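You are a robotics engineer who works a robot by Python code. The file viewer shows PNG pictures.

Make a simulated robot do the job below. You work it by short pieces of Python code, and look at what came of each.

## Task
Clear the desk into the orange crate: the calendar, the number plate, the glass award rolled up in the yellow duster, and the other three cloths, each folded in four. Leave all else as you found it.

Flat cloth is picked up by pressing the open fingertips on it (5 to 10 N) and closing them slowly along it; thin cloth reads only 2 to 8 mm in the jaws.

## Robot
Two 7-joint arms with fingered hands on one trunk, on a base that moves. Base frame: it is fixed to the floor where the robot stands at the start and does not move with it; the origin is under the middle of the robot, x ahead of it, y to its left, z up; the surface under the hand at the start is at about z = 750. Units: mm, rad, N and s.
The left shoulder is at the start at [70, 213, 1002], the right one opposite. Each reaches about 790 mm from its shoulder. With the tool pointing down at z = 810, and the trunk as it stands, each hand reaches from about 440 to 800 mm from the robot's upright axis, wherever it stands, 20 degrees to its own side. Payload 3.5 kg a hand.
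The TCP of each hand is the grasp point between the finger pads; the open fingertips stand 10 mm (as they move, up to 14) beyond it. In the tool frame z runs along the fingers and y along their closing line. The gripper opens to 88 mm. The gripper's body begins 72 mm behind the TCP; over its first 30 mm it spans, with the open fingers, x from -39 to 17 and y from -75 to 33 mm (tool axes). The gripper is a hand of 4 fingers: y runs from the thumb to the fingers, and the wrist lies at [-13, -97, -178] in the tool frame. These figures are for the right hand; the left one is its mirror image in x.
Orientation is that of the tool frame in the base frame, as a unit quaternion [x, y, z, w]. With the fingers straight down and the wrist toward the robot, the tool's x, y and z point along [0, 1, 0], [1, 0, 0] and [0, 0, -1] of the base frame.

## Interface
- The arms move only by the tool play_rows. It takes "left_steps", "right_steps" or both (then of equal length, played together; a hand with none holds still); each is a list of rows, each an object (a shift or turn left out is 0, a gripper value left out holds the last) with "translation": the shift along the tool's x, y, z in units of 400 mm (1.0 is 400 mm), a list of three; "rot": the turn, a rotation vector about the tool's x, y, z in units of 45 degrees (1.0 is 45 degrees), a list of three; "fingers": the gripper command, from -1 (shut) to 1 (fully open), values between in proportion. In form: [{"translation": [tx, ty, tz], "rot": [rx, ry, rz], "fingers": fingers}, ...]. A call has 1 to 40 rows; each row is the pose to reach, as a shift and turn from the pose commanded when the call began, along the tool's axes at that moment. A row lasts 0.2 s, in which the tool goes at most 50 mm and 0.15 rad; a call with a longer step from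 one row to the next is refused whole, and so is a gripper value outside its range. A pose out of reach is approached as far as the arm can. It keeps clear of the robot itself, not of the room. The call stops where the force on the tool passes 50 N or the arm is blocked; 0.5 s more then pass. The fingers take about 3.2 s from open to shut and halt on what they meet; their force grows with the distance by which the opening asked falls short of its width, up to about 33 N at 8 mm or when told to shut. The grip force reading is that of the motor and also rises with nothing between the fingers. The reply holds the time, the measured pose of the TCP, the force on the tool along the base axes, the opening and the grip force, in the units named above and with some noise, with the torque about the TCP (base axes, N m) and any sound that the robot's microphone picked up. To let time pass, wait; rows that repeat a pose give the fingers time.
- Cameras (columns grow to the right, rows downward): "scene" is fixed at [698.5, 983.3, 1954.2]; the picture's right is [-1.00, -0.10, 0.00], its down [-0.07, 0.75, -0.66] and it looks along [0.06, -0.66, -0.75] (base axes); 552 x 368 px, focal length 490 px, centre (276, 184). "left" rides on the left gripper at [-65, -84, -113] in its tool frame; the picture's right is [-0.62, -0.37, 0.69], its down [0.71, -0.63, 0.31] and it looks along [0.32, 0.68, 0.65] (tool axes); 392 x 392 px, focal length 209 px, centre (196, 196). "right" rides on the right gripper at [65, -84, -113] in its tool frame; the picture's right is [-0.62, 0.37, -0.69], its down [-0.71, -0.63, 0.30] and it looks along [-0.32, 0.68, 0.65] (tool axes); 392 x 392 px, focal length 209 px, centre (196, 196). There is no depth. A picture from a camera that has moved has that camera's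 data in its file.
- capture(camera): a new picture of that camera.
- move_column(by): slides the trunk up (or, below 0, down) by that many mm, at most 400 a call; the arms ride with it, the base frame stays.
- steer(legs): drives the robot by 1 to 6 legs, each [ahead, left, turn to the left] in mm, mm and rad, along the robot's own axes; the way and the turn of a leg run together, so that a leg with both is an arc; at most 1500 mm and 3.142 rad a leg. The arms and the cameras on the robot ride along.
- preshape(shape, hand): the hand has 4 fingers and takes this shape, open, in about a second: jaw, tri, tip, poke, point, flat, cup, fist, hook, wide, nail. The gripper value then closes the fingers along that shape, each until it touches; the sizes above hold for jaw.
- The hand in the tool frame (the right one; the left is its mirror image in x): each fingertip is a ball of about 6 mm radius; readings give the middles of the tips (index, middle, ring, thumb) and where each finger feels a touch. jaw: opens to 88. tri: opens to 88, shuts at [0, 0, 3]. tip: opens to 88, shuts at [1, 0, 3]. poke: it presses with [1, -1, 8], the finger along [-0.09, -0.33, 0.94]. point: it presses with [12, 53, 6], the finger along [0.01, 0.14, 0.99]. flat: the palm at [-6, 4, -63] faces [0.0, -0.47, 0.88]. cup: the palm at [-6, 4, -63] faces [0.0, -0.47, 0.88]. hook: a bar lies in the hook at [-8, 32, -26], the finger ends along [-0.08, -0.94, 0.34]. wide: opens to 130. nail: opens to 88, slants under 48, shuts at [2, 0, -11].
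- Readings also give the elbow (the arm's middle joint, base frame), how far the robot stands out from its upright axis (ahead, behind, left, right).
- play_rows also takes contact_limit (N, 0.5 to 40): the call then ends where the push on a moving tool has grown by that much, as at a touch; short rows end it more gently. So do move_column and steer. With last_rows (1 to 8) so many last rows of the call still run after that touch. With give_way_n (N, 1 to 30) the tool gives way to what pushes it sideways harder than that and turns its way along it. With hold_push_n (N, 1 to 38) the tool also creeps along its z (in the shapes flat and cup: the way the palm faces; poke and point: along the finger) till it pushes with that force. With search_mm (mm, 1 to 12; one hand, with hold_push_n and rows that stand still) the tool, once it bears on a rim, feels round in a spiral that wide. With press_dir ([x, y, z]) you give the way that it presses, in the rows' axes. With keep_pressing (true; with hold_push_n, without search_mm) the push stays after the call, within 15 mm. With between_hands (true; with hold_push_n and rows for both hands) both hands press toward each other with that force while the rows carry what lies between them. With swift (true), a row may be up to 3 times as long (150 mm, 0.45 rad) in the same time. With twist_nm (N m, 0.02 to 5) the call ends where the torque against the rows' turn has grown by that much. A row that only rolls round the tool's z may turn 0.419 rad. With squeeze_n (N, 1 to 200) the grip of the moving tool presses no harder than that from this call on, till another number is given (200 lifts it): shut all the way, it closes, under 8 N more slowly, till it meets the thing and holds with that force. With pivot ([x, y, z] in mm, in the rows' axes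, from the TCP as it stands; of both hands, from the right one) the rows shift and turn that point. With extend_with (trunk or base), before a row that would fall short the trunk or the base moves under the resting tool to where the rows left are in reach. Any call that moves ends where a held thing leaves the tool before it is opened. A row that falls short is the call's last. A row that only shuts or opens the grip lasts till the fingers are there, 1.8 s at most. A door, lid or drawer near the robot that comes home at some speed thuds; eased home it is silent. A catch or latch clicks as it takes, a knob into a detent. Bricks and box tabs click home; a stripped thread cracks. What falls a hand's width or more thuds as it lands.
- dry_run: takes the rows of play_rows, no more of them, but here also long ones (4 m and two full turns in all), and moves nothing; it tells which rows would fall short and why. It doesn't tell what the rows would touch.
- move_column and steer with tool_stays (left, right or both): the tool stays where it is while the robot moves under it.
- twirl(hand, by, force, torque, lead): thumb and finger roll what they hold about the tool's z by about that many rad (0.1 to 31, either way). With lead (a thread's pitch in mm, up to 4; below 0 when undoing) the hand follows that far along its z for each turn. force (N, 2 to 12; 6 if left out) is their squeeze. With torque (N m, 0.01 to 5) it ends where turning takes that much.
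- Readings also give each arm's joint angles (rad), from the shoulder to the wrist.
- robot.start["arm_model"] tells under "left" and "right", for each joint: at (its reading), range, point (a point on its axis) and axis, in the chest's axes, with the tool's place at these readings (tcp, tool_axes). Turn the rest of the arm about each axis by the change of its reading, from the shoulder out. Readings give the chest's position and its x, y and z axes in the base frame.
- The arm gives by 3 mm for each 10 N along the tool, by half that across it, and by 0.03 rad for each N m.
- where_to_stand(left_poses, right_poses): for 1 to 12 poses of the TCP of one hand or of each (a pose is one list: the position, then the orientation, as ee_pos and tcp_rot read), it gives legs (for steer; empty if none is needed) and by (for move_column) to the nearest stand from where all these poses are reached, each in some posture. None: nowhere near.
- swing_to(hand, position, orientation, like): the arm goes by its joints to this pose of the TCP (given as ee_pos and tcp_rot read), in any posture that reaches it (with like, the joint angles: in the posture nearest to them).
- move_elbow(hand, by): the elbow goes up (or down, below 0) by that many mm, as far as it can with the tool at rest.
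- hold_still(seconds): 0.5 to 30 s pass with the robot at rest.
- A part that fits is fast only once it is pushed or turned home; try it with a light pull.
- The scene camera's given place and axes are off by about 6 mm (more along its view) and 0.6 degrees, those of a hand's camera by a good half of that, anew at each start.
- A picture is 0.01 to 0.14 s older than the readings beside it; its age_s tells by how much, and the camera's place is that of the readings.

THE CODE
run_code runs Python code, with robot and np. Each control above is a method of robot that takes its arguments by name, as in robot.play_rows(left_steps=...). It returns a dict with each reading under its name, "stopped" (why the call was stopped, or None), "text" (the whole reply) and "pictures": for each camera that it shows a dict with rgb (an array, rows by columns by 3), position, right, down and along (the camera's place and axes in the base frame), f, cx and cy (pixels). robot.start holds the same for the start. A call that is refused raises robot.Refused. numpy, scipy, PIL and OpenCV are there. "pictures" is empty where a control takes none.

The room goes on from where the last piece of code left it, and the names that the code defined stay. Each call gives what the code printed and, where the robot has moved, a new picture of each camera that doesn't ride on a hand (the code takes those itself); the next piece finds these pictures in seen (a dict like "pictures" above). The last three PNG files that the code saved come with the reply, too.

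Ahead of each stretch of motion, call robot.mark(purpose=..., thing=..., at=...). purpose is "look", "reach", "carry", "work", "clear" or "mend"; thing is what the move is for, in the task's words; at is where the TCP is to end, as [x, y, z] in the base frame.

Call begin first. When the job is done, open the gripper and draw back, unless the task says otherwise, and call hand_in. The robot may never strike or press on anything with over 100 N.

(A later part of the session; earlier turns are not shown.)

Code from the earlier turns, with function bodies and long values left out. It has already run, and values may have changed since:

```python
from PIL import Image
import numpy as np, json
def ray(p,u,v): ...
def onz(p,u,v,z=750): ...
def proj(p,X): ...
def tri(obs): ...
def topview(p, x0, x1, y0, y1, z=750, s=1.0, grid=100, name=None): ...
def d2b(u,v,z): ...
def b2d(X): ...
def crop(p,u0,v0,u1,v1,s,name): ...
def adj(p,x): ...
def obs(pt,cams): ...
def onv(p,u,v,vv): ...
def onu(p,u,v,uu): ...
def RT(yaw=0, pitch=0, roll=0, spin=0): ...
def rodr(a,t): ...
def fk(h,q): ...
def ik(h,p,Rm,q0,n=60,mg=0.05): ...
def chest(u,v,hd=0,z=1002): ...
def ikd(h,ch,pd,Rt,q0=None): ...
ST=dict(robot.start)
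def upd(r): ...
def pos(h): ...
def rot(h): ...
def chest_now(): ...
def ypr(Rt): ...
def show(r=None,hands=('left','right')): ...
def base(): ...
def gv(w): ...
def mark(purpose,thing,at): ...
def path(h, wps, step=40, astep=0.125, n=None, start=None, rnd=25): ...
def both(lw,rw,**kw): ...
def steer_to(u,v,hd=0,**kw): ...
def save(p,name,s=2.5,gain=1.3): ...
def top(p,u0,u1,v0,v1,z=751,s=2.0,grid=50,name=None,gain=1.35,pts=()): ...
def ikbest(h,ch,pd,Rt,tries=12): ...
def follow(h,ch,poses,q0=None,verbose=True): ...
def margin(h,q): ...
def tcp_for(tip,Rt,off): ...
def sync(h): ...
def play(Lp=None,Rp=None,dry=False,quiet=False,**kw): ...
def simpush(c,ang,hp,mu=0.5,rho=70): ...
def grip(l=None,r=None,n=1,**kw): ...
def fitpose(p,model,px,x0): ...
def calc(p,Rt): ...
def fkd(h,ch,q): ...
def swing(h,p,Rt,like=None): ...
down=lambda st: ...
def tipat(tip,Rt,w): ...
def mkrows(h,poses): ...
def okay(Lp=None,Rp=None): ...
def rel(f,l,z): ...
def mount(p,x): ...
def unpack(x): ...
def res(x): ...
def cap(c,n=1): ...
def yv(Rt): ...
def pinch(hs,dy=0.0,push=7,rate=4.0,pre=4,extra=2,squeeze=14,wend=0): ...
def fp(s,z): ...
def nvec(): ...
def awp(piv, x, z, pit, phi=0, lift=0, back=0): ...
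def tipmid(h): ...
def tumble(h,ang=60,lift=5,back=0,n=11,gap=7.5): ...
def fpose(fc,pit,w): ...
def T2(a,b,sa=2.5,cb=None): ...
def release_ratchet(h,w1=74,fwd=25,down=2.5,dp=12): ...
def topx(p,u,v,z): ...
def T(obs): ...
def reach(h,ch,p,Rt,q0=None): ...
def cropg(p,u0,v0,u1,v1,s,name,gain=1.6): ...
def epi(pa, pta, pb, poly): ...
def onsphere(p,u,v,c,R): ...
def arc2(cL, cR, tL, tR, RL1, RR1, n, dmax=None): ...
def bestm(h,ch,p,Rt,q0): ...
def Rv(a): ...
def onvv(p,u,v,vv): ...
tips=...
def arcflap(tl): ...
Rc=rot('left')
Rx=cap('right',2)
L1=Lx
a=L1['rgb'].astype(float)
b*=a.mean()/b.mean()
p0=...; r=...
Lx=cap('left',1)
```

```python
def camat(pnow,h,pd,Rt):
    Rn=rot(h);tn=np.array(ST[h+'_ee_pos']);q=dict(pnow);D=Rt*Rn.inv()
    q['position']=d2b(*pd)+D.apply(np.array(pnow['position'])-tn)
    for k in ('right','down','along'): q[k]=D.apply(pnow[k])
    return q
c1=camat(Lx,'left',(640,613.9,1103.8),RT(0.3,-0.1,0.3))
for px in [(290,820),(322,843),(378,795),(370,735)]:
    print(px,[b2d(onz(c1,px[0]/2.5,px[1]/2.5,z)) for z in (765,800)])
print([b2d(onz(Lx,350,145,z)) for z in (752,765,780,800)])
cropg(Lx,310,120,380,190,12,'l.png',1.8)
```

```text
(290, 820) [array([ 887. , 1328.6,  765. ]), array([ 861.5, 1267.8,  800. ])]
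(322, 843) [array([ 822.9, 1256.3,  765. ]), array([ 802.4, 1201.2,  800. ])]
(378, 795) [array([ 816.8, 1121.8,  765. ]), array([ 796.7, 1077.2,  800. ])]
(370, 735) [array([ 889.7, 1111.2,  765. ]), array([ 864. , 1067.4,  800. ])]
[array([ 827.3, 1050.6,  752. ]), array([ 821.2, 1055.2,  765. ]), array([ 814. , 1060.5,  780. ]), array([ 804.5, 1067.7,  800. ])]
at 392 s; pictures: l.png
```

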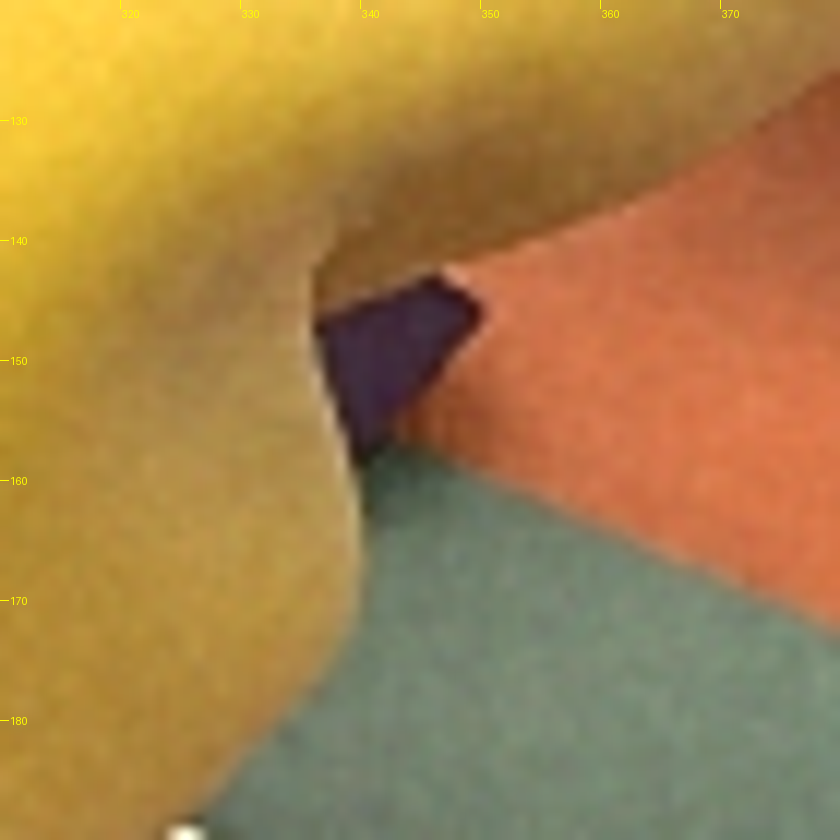

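```python
mark('carry','glass award rolled up in the yellow duster',(779,1188,775))
r=play(path('left',[((779,1188,850),Rc,None,18),((779,1188,796),Rc,None,15)]),None)
r=play(path('left',[((779,1188,764),Rc,None,4)]),None,contact_limit=4.5)
print(ST['left_fingertips'],ST.get('left_touch'))
Lx=cap('left',2);save(Lx,'l.png')
```

```text
stopped: None | t 393.6 | ["left joints allow a turn about the tool's z of: [1.222, -1.571]"]
left pos [ 779.4 1188.3  796.4] ypr [-8.4  0.8 -0. ] F [-0.2  0.1 -5.2] w 9.7 g 31.9 q [2.2, 0.76, 0.52, 1.46, 0.44, -0.14, -0.93] elb [ 427.2 1255.8 1111.8]
stopped: stopped in row 7 (left hand): the force on the tool changed by as much as was asked; the commanded pose now lies on the row's line, as far along as the tool got | t 395.5 | ["left joints allow a turn about the tool's z of: [1.222, -1.571]", "stopped in row 7 (left hand): the force on the tool changed by as much as was asked; the commanded pose now lies on the row's line, as far along as the tool got"]
left pos [ 779.3 1187.8  781. ] ypr [-8.1  0.7  0.1] F [ 0.3 -0.3 -2.7] w 9.7 g 32.1 q [2.17, 0.76, 0.52, 1.46, 0.42, -0.12, -0.92] elb [ 432.3 1254.7 1105. ]
[[-6.3, 11.3, 6.3], [10.7, 10.4, 7.1], [23.4, 7.8, 0.9], [-6.8, -35.6, 2.3]] [None, None, None, [-5.4, -29.8, 3.5]]
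at 396 s; pictures: scene, l.png
```

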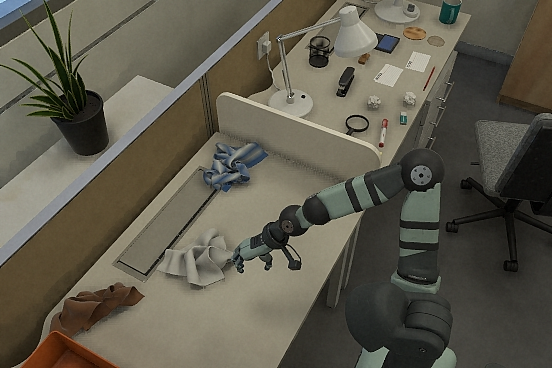

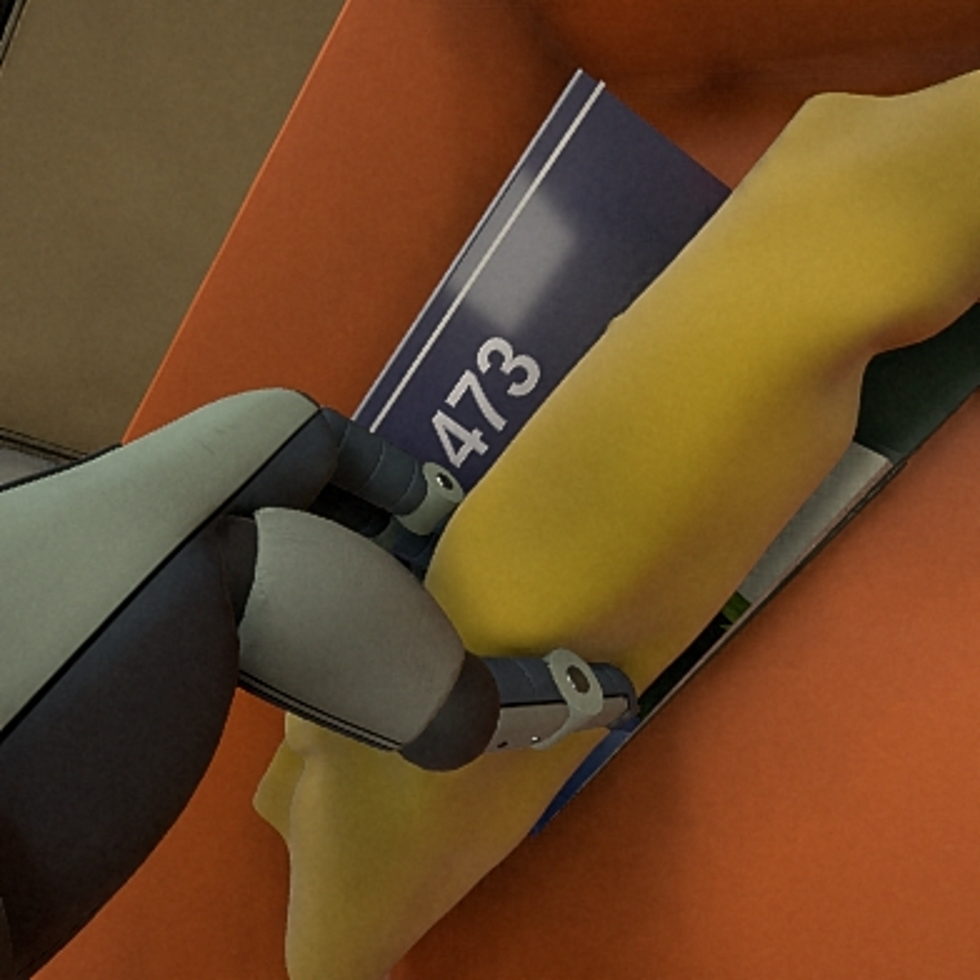

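```python
r=play(path('left',[((779,1188,772),Rc,None,2)]),None,contact_limit=4)
mark('clear','glass award rolled up in the yellow duster',(745,1150,950))
p0=pos('left')
Lp=[(p0+[-1,0,0],Rc,gv(35)),(p0+[-3,0,0],Rc,gv(50)),(p0+[-5,0,0],Rc,gv(62)),(p0+[-6,0,0],Rc,gv(66)),(p0+[-6,0,0],Rc,gv(66))]
r=play(Lp,None);print(ST['left_fingertips'],ST.get('left_touch'))
p0=pos('left')
r=play(path('left',[(p0+[0,0,50],Rc,None,14),((745,1150,950),RT(-20),None,35)]),None)
Lx=cap('left',2);save(Lx,'l.png');top(Lx,660,980,980,1340,z=790,s=2.6,grid=20,name='l2.png')
```

```text
stopped: stopped in row 4 (left hand): the force on the tool changed by as much as was asked; the commanded pose now lies on the row's line, as far along as the tool got | t 396.9 | ["left joints allow a turn about the tool's z of: [1.222, -1.571]", "stopped in row 4 (left hand): the force on the tool changed by as much as was asked; the commanded pose now lies on the row's line, as far along as the tool got"]
left pos [ 779.1 1187.5  780.7] ypr [-7.9  0.7  0.1] F [-0.2  0.1 -1. ] w 9.7 g 31.8 q [2.17, 0.76, 0.52, 1.46, 0.42, -0.12, -0.92] elb [ 432.3 1254.7 1105. ]
stopped: None | t 399.5 | ["left joints allow a turn about the tool's z of: [1.222, -1.745]"]
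left pos [ 773.5 1188.1  779.1] ypr [-8.6  1.  -0.3] F [ 0.1 -0.2 -0.3] w 67.3 g 0.0 q [2.18, 0.78, 0.51, 1.49, 0.41, -0.11, -0.93] elb [ 427.8 1259.5 1104.8]
[[-4.9, 38.7, 2.9], [10.7, 38.6, 2.5], [23.3, 38.8, -0.4], [0.2, -39.8, 2.3]] [None, None, None, [-6.4, -30.0, 3.4]]
stopped: None | t 401.9 | ["left joints allow a turn about the tool's z of: [1.396, -1.92]"]
left pos [ 745.  1149.6  950.5] ypr [-19.8  -0.    0. ] F [-0.3 -0.1 -0.3] w 67.3 g 0.1 q [2.58, 0.69, 0.51, 1.51, 0.61, -0.48, -0.99] elb [ 379.7 1240.  1187. ]
at 402 s; pictures: scene, l.png, l2.png
```

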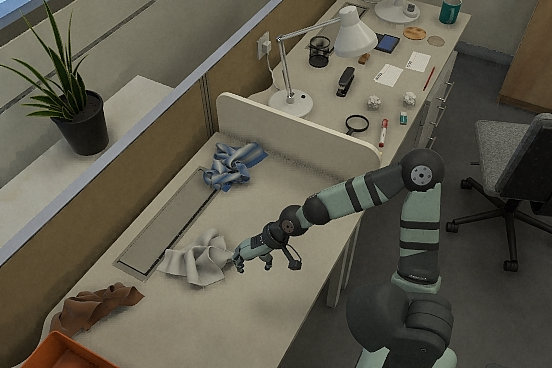

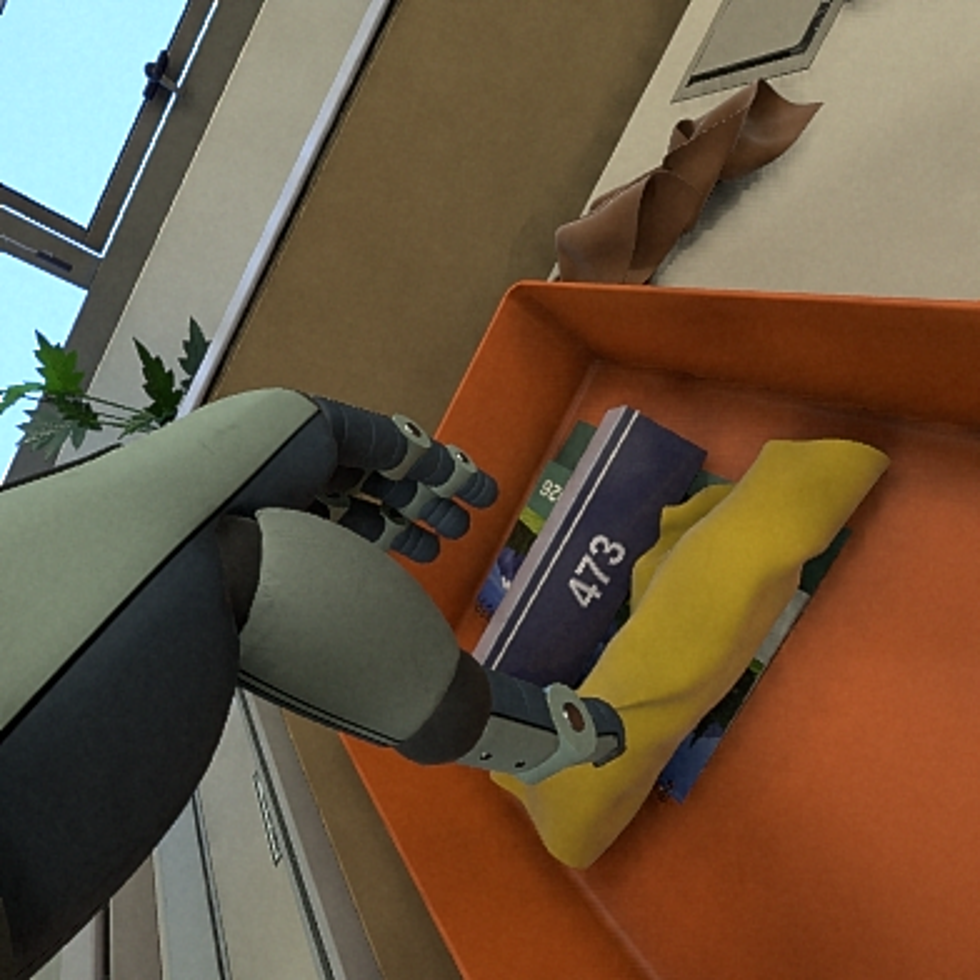

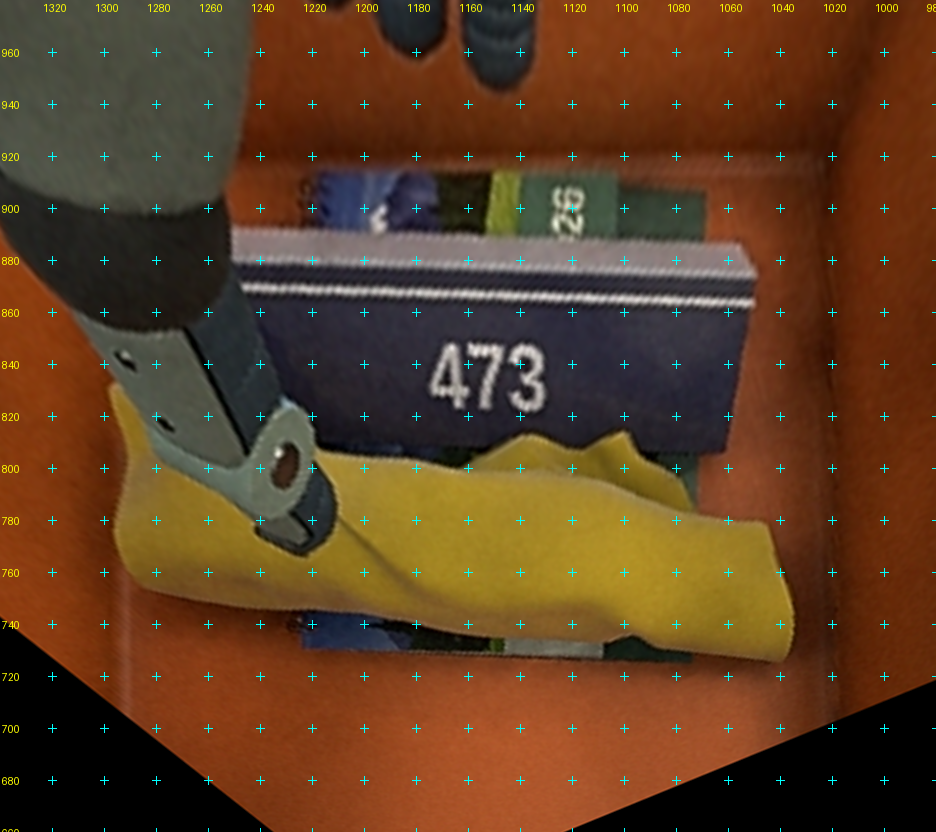

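```python
mark('reach','white cloth',(690,720,860))
r=steer_to(115,600,0)
Lp,Rp=both([((690,730,865),RT(-80),gv(40))],[((660,480,865),RT(35),gv(40))])
ok=okay(Lp,Rp);print(len(Lp),ok)
if ok: r=play(Lp,Rp)
Lx=cap('left',3);Rx=cap('right',3);Sx=cap('scene',4);save(Lx,'l.png');save(Rx,'r.png');cropg(Sx,150,215,260,300,9,'s.png',1.2)
```

```text
stopped: None | t 404.2 | []
left pos [692.4 895.4 950.7] ypr [-19.7   0.    0.1] F [ 0.2 -0.1  0. ] w 67.3 g 0.0 q [2.58, 0.69, 0.51, 1.51, 0.61, -0.48, -0.99] elb [ 326.7  986.  1187.2]
right pos [556.9 403.6 900.5] ypr [30.4  0.2 -0. ] F [0.5 0.5 0.5] w 48.9 g 0.1 q [2.94, 0.59, 0.23, 2.25, 0.28, -0.18, -0.72] elb [ 261.7  223.  1238.1]
chest [ 114.5  594.1 1000.1] hd 0.4 [337.3, 504.9, -0.396] [-563.0, 277.0]
dry 10 every row is in reach
left fingertips at the last pose, as now bent (base frame): [[907.0, 366.0, 863.0], [921.0, 362.0, 863.0], [934.0, 360.0, 866.0], [929.0, 442.0, 863.0]]
right fingertips at the last pose, as now bent (base frame): [[824.0, 196.0, 862.0], [827.0, 182.0, 862.0], [830.0, 168.0, 865.0], [764.0, 178.0, 863.0]]
10 True
stopped: None | t 406.6 | ["left joints allow a turn about the tool's z of: [1.047, -2.618]", "right joints allow a turn about the tool's z of: [1.745, -2.269]"]
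left pos [689.6 729.5 866.1] ypr [-79.9   0.1  -0.2] F [-0.2  0.1  0.1] w 39.3 g 0.1 q [2.19, 0.43, 0.61, 1.3, 0.15, -0.91, -1.5] elb [ 417.1  917.  1142.1]
right pos [660.1 480.3 864.5] ypr [35.  -0.1  0.1] F [0.5 0.8 0.3] w 39.1 g 0.0 q [2.5, 0.34, 0.42, 1.83, 0.17, -0.2, -0.67] elb [ 373.   296.3 1211. ]
at 407 s; pictures: scene, l.png, r.png, s.png
```

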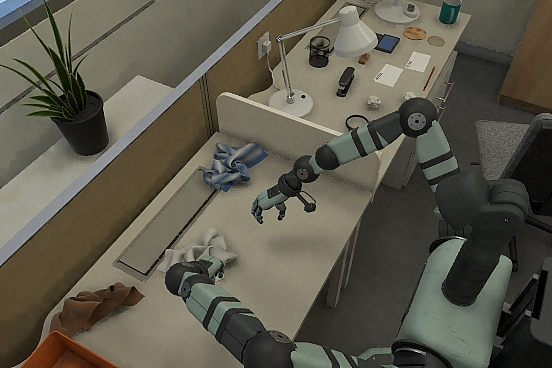

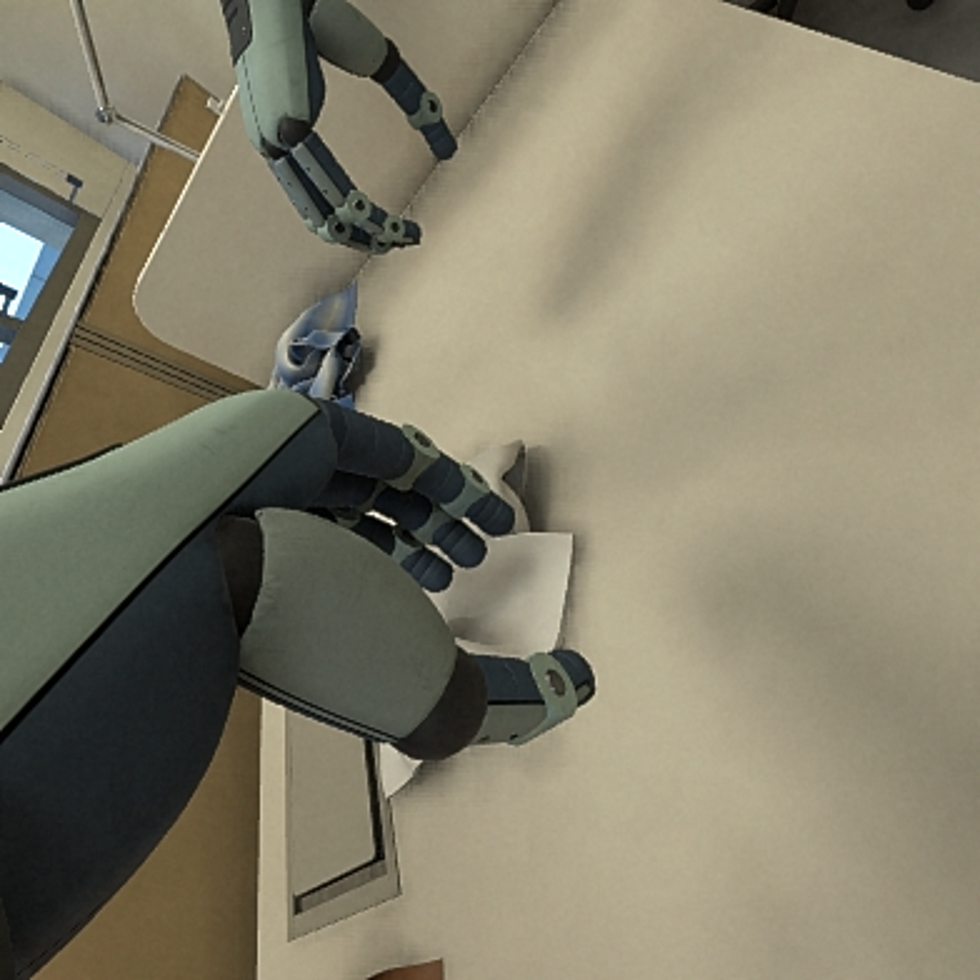

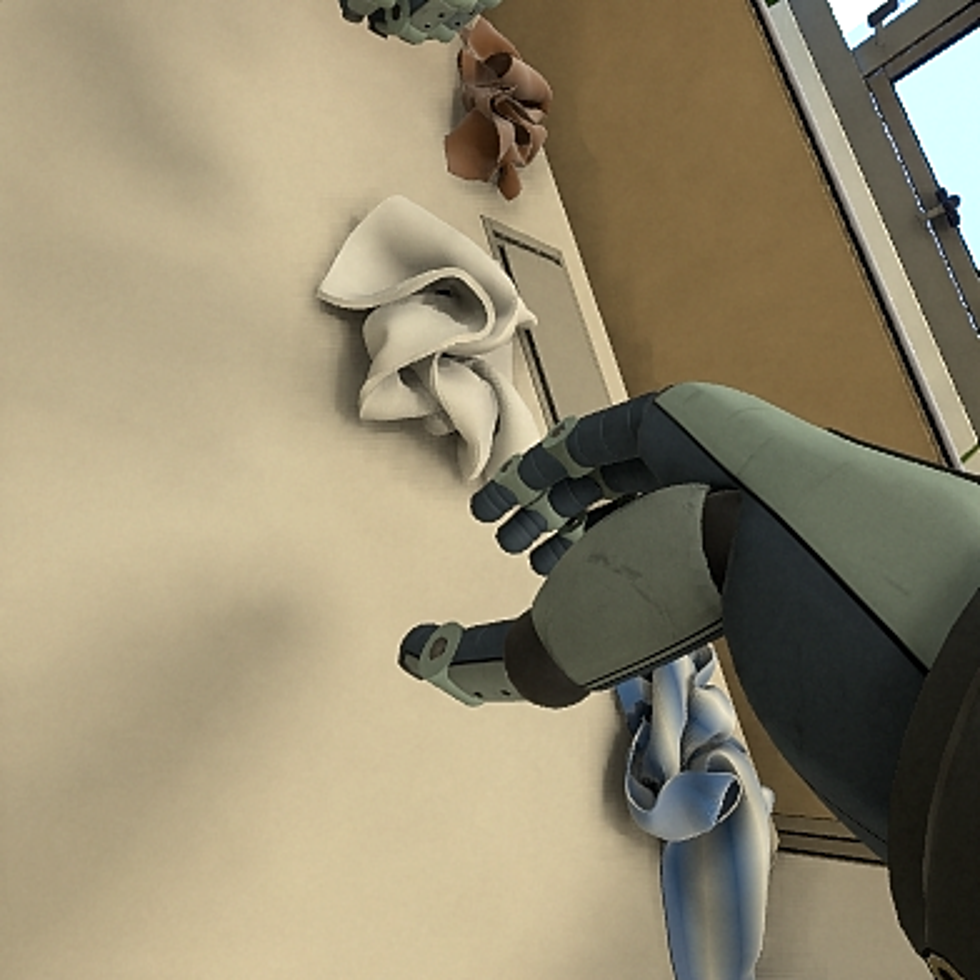

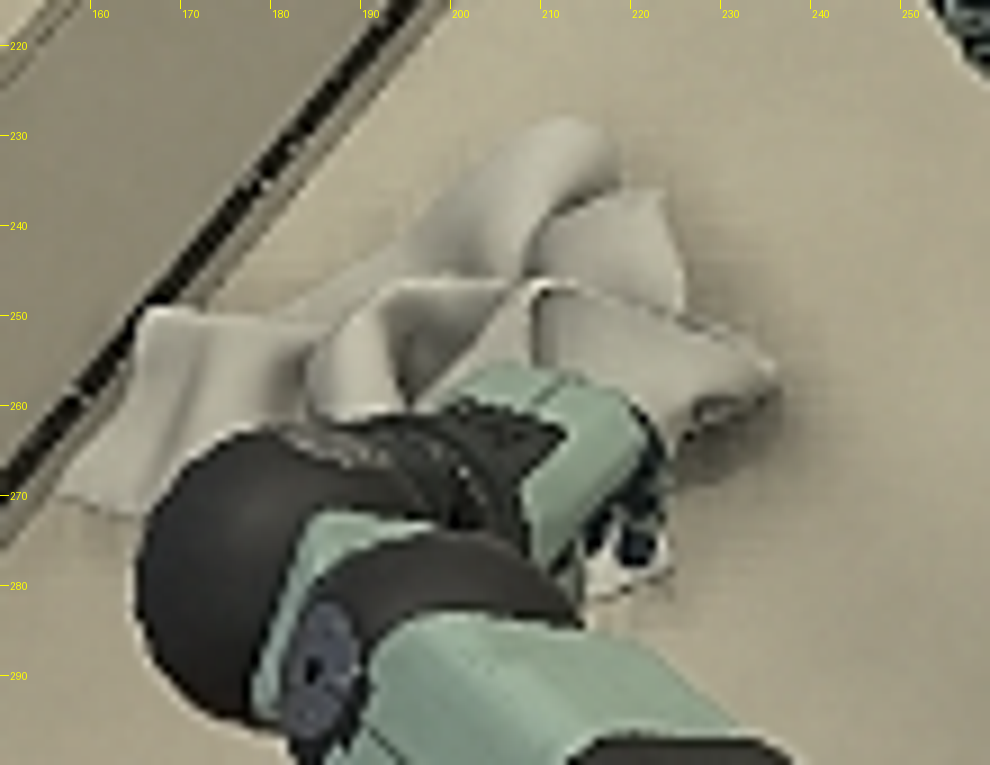

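```python
cropg(Rx,115,70,225,200,8,'r.png',1.3);cropg(Lx,165,165,245,275,8,'l.png',1.5)
W1=T([(Rx,127,117.5),(Lx,229,214),(Sx,224.5,279)])
W2=T([(Rx,144.5,167),(Lx,209,176.5),(Sx,236.5,256)])
for pt in [(222,213.5),(212,214)]: epi(Lx,pt,Rx,[(127,117.5),(137,120),(150,118),(163,111),(178,107)])
for pt in [(228,228),(226,243),(223.5,258)]: epi(Lx,pt,Rx,[(127,117.5),(136,100),(147,86),(158,79)])
```

```text
[715.2 651.3 753.7] [[-0.7, 0.0], [0.3, -1.4], [-0.9, 0.0]]
[720.2 575.6 757.5] [[0.6, 0.6], [-0.8, -0.8], [-0.2, 0.9]]
[723.8 648.  757.7] err 0.0 [133.9 119.2]
[733.5 644.9 766.6] err 0.1 [143.7 119. ]
[728.  667.  749.9] err 0.1 [130.5 110.8]
[739.7 683.  748.9] err 0.0 [134.4 103.1]
[752.  698.  747.8] err 0.0 [138.5  96.8]
at 407 s; pictures: r.png, l.png
```

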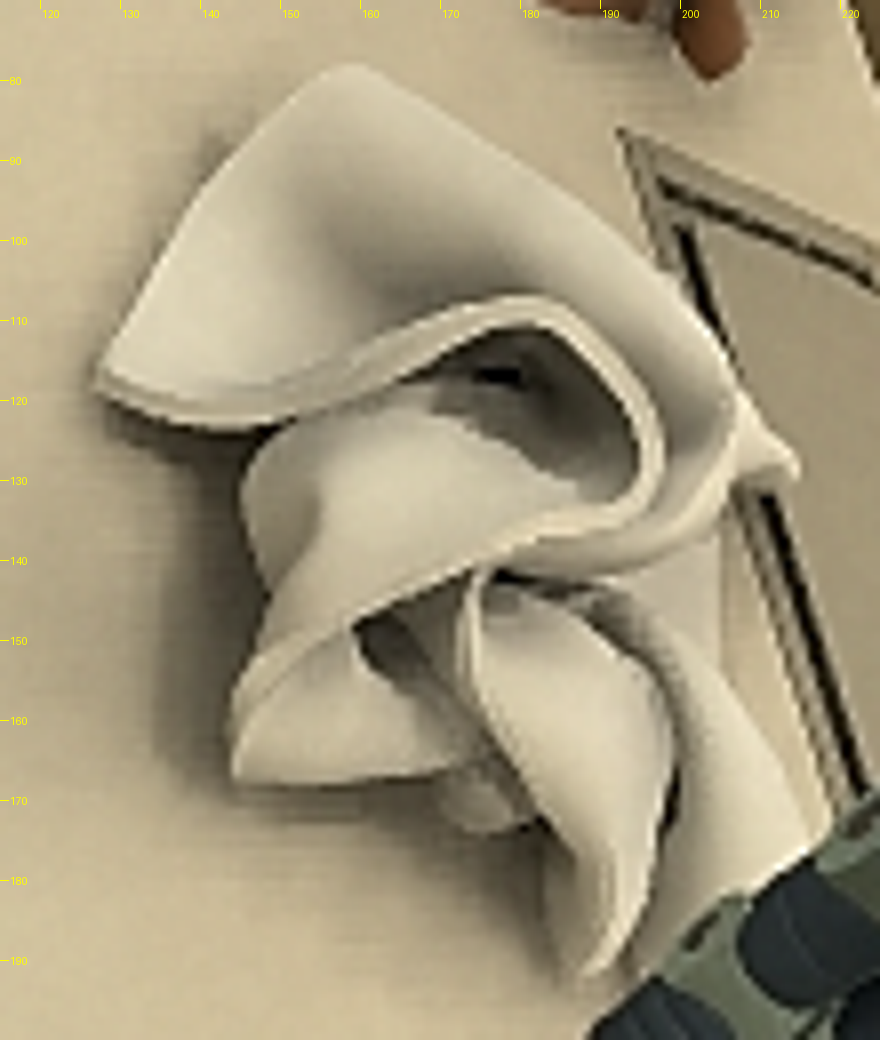

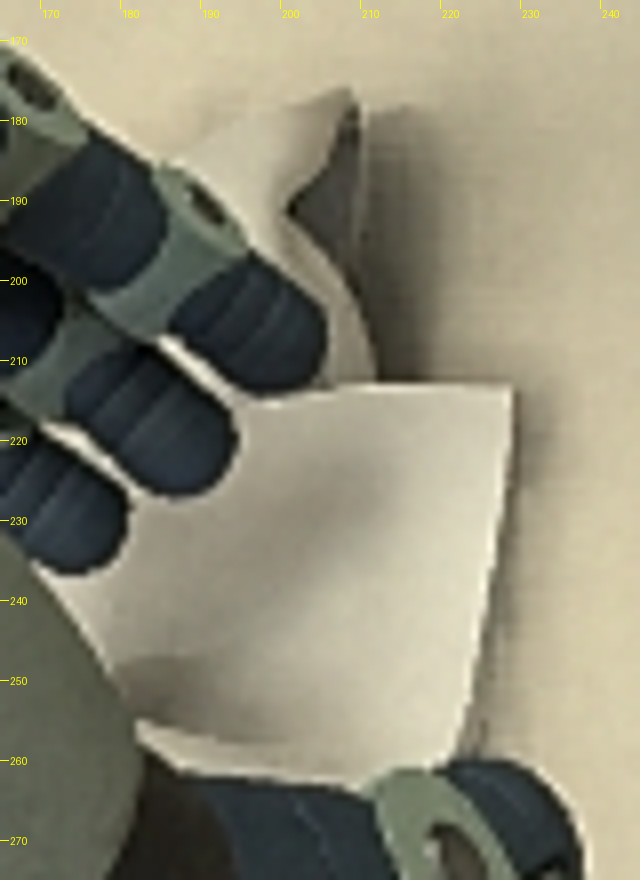

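```python
r=upd(robot.preshape(shape='tip',hand='left'));print(ST['left_fingertips'],ST['left_gripper_width'])
Rg=RT(-82,-5);G=np.array([735,652,761.])
mark('reach','white cloth',G)
Lp=path('left',[(G+[-8,2,45],Rg,gv(28),25),(G+[-2,0,22],Rg,gv(28),12)])
ok=okay(Lp+[(G,Rg,gv(28))],None);print(len(Lp),ok)
if ok:
    r=play(Lp,None);print(np.round(tips('left')))
    Lx=cap('left',2);Rx=cap('right',2);save(Lx,'l.png');cropg(Rx,85,30,225,200,6,'r.png',1.3)
```

```text
[[-0.9, 48.8, 1.9], [7.3, -3.0, -37.7], [20.3, -5.9, -42.5], [0.1, -48.6, 0.4]] 75.3
dry 9 every row is in reach
left fingertips at the last pose, as now bent (base frame): [[919.0, 266.0, 755.0], [938.0, 311.0, 799.0], [952.0, 310.0, 804.0], [945.0, 360.0, 764.0]]
8 True
stopped: None | t 409.5 | ["left joints allow a turn about the tool's z of: [0.175, -2.094]"]
left pos [733.8 651.9 782.9] ypr [-82.3  -5.3   0.5] F [0.  0.  0.1] w 26.2 g 0.1 q [1.89, 0.11, 0.61, 0.9, 0.12, -0.92, -1.46] elb [ 468.1  824.3 1070.9]
[[737. 632. 778.]
 [741. 652. 822.]
 [754. 655. 830.]
 [731. 672. 781.]]
at 410 s; pictures: scene, l.png, r.png
```

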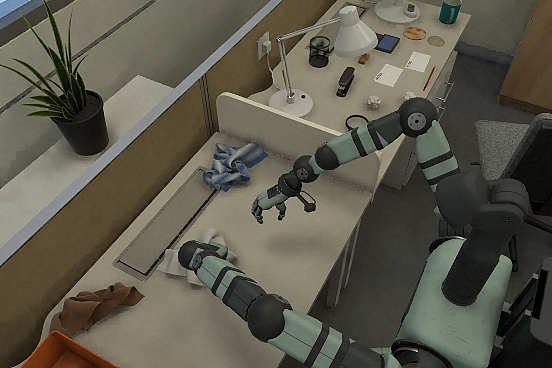

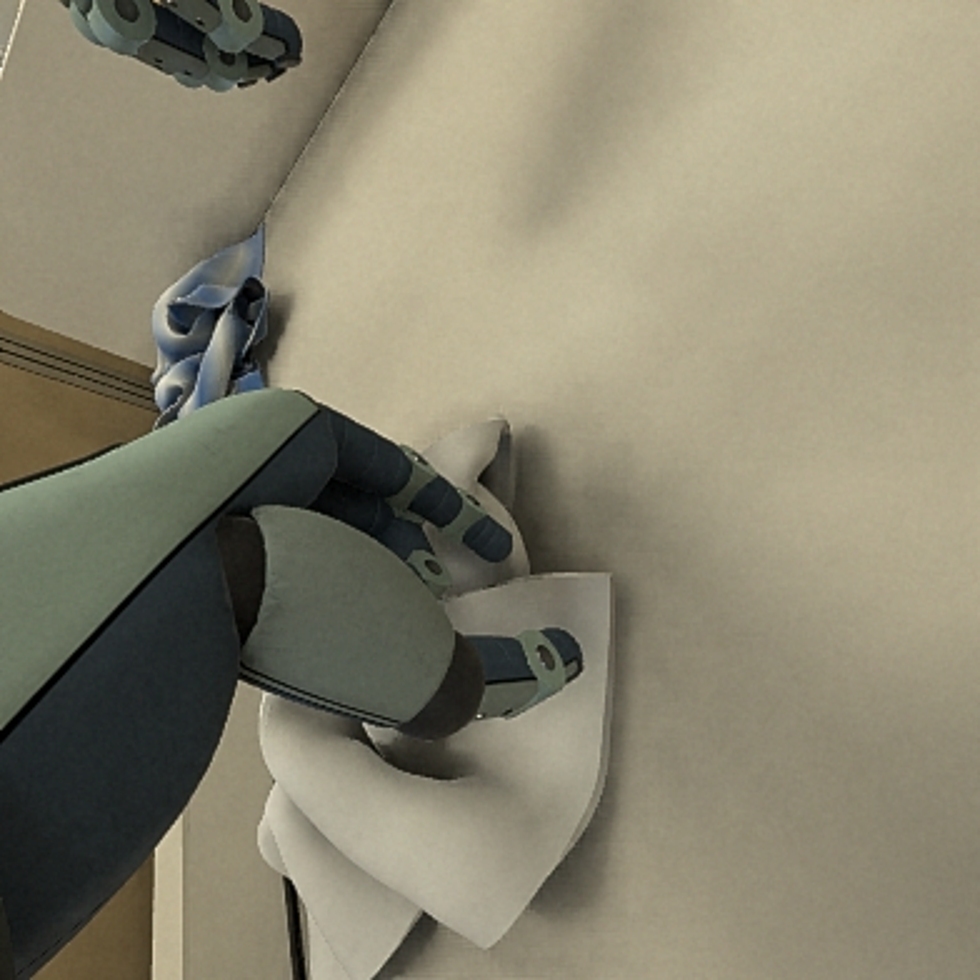

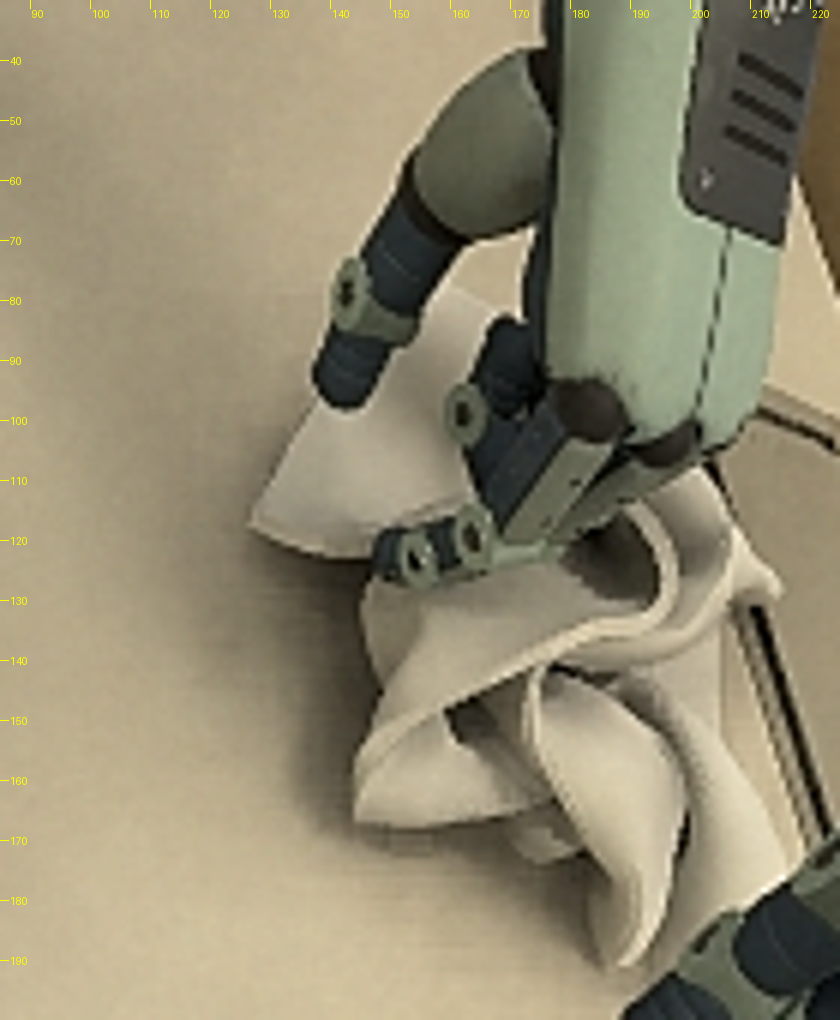

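```python
G=np.array([733.5,653,759.])
r=play(path('left',[(G,Rg,gv(28),5)]),None,contact_limit=2.5)
r=grip(l=-1,n=2,squeeze_n=10)
Lx=cap('left',2);Rx=cap('right',2);save(Lx,'l.png');cropg(Rx,85,30,225,200,6,'r.png',1.3)
```

```text
stopped: None | t 411.2 | ["left joints allow a turn about the tool's z of: [0.175, -2.094]"]
left pos [733.2 652.6 759. ] ypr [-81.8  -5.   -0.1] F [-0.1 -0.2  0.3] w 26.3 g 0.0 q [1.84, 0.1, 0.61, 0.88, 0.1, -0.9, -1.47] elb [ 471.5  823.9 1056. ]
stopped: None | t 413.5 | ["left joints allow a turn about the tool's z of: [0.175, -2.094]"]
left pos [733.2 652.5 759.4] ypr [-81.8  -5.   -0.1] F [-0.2  0.   0.5] w 0.0 g 9.6 q [1.84, 0.1, 0.61, 0.88, 0.1, -0.9, -1.47] elb [ 471.6  823.6 1057. ]
[[-2.9, 3.3, 2.0], [7.5, -1.8, -45.7], [21.4, -5.3, -51.5], [4.0, -3.0, 2.3]] None [0.01, -0.03, 0.01]
at 414 s; pictures: scene, l.png, r.png
```

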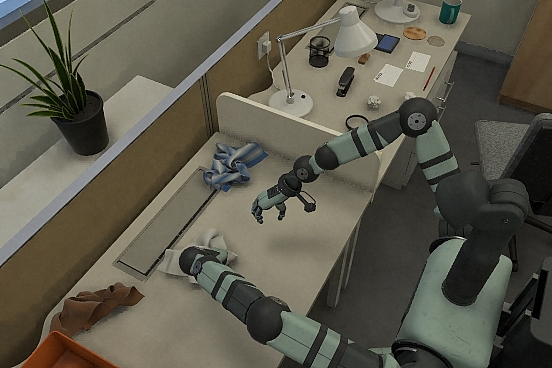

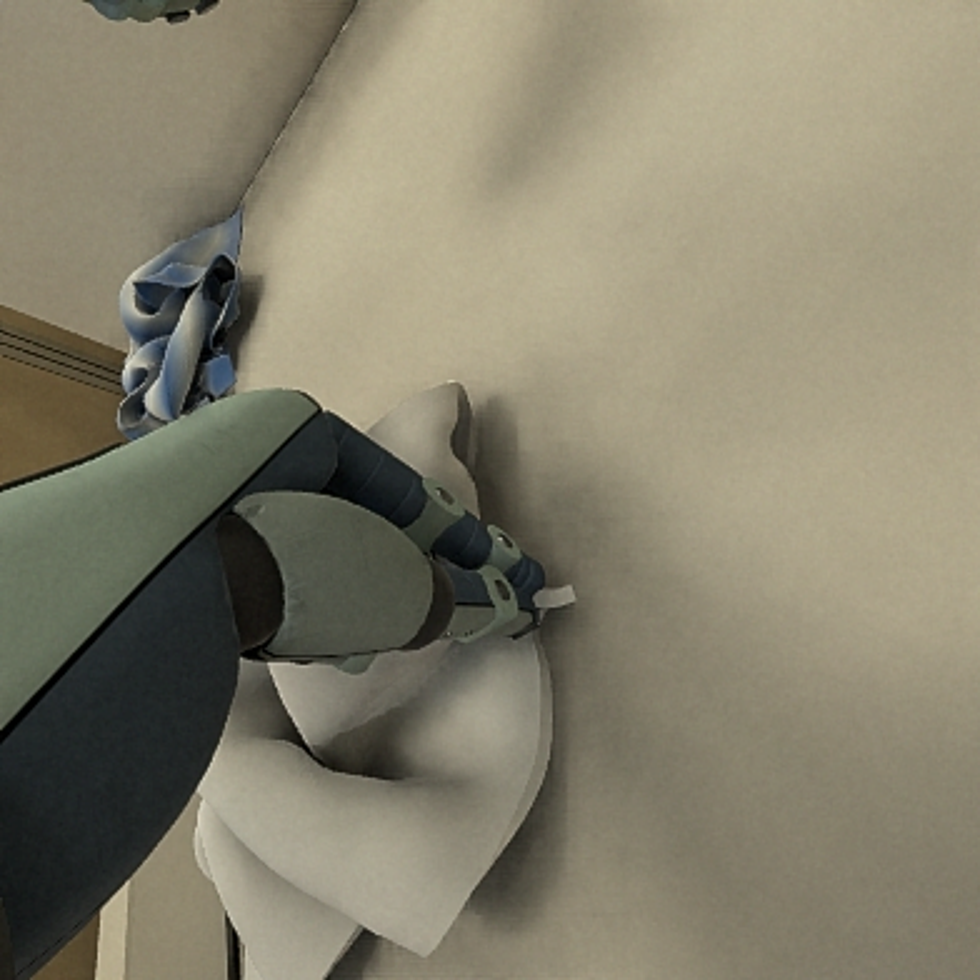

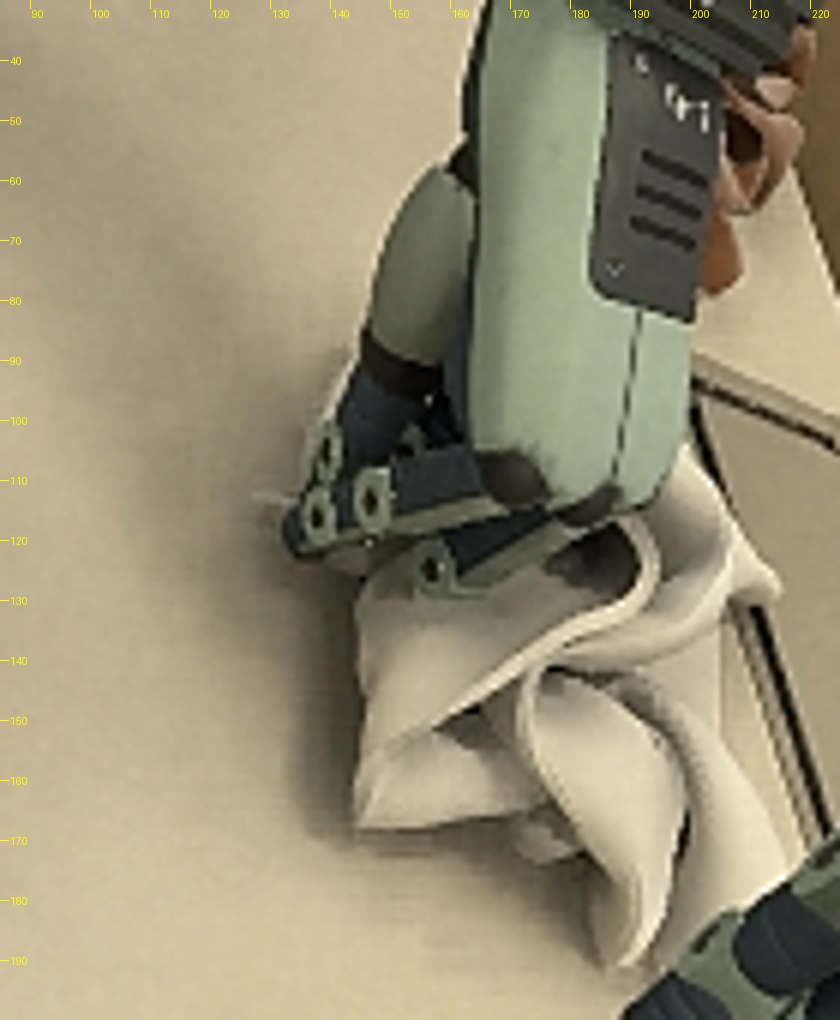

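```python
mark('work','white cloth',(640,680,955))
Lp=path('left',[((722,656,795),Rg,None,12),((640,680,955),RT(-65,5),None,22)])
Rp=path('right',[((640,450,850),RT(10,0,55),gv(36))],n=len(Lp))
ok=okay(Lp,Rp);print(len(Lp),ok)
if ok:
    r=play(Lp,Rp);print(ST['left_fingertips'])
    Lx=cap('left',2);Rx=cap('right',2);Sx=cap('scene',4);save(Lx,'l.png');save(Rx,'r.png');cropg(Sx,160,200,300,320,7,'s.png',1.2)
```

```text
dry 13 every row is in reach
left fingertips at the last pose, as now bent (base frame): [[853.0, 373.0, 953.0], [863.0, 383.0, 1000.0], [876.0, 387.0, 1006.0], [859.0, 379.0, 952.0]]
right fingertips at the last pose, as now bent (base frame): [[792.0, 164.0, 853.0], [790.0, 156.0, 841.0], [787.0, 146.0, 832.0], [739.0, 173.0, 849.0]]
13 True
stopped: None | t 417.4 | ["left joints allow a turn about the tool's z of: [1.745, -2.269]", "right joints allow a turn about the tool's z of: [2.793, -1.396]"]
left pos [640.7 680.4 955.7] ypr [-65.1   5.3   0. ] F [-0.3  0.1 -0.4] w 0.0 g 9.6 q [2.45, 0.55, 0.77, 1.66, 0.32, -0.63, -1.18] elb [ 362.7  944.6 1190. ]
right pos [640.2 450.  850.3] ypr [10.2  0.2 55. ] F [0.9 0.7 0.8] w 36.0 g 0.1 q [2.22, 0.93, 0.48, 1.84, -0.19, -0.29, -0.31] elb [ 349.8  153.7 1093.1]
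[[-3.1, 1.5, 3.0], [7.3, -0.9, -48.4], [21.3, -3.3, -54.8], [4.3, -2.7, 2.9]]
at 417 s; pictures: scene, l.png, r.png, s.png
```

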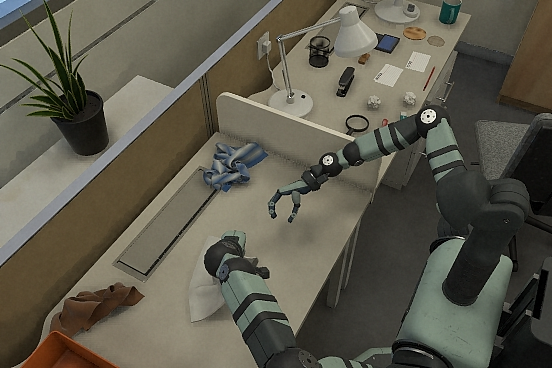

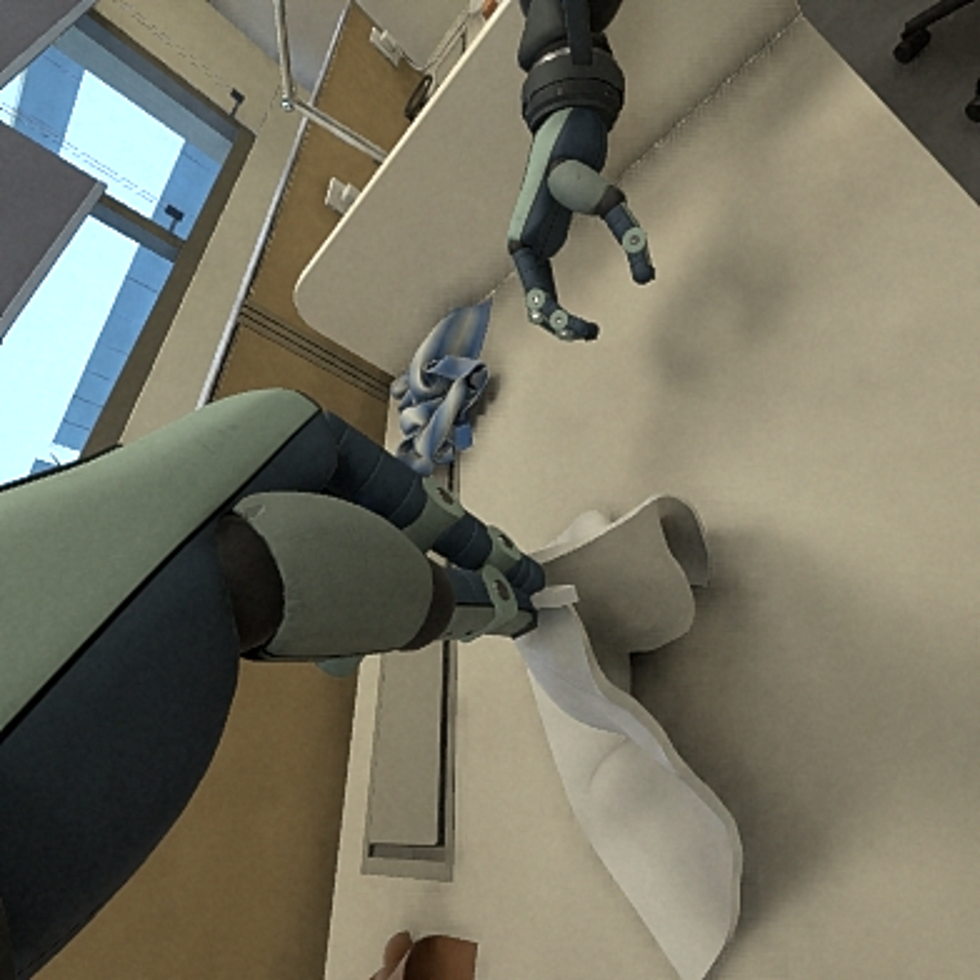

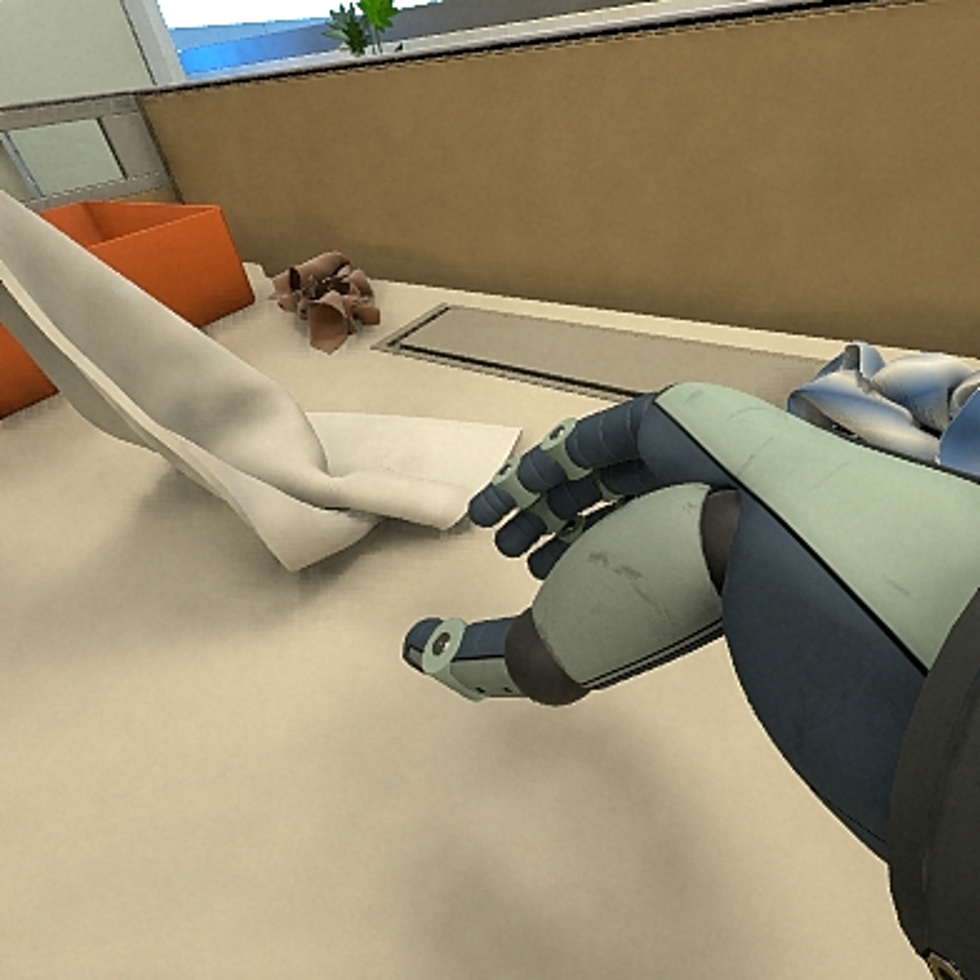

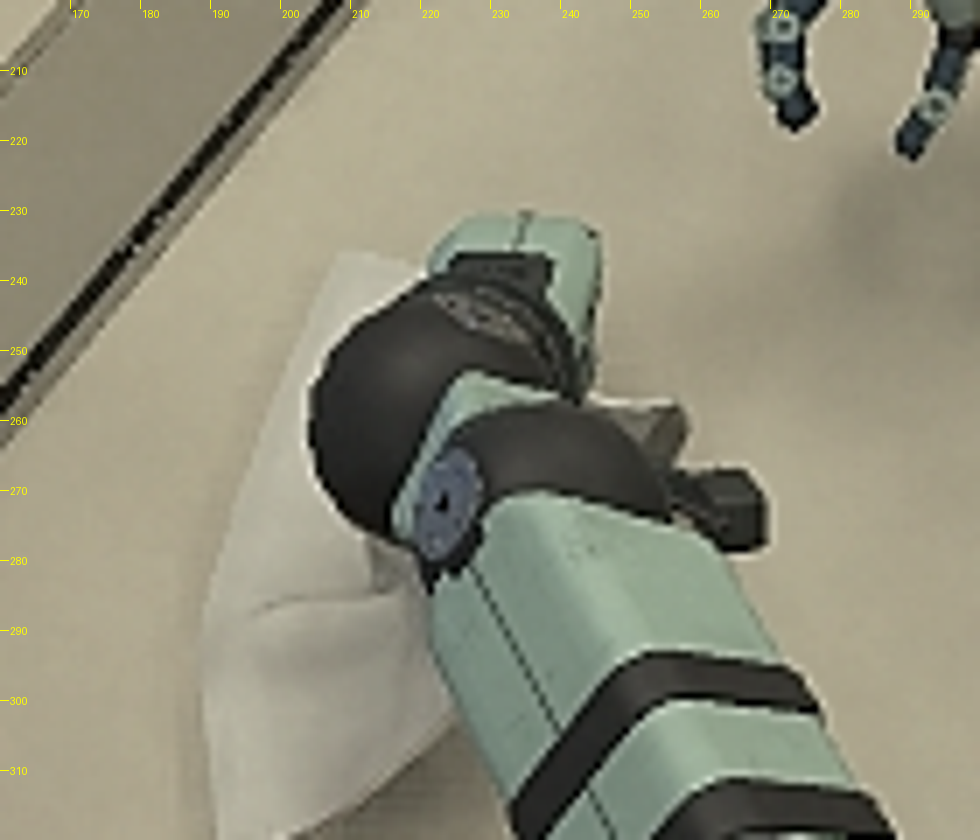

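```python
Wo=T([(Rx,209,171.5),(Sx,208,236)]);Wl=b2d(onz(Sx,191,321,752));print(Wl,np.linalg.norm(Wo-Wl),np.linalg.norm(Wl-pos('left')))
Wr=T([(Lx,283.5,234.5),(Rx,116,228)])
mark('work','white cloth',(640,680,1040))
r=upd(robot.move_column(by=85));show(r)
Lx=cap('left',2);Rx=cap('right',2);Sx=cap('scene',4);save(Lx,'l.png');save(Rx,'r.png');cropg(Sx,160,200,300,340,7,'s.png',1.2)
```

```text
[834.8 551.  754.9] [[-0.8, 0.9], [-0.3, -0.6]]
[724.1 795.7 752. ] 268.6481385143834 248.47811218232528
[666.  613.5 744.8] [[1.0, -0.1], [0.6, -0.9]]
stopped: None | t 419.0 | []
left pos [ 640.7  680.2 1039.9] ypr [-64.9   5.2  -0.1] F [-0.1  0.2 -0.6] w 0.0 g 10.0 q [2.45, 0.55, 0.79, 1.66, 0.34, -0.63, -1.19] elb [ 363.3  946.2 1274. ]
right pos [641.1 449.5 934.6] ypr [10.1  0.2 54.8] F [0.8 0.4 0.8] w 36.0 g 0.0 q [2.21, 0.94, 0.49, 1.84, -0.17, -0.29, -0.31] elb [ 349.1  152.6 1175. ]
at 419 s; pictures: scene, l.png, r.png, s.png
```

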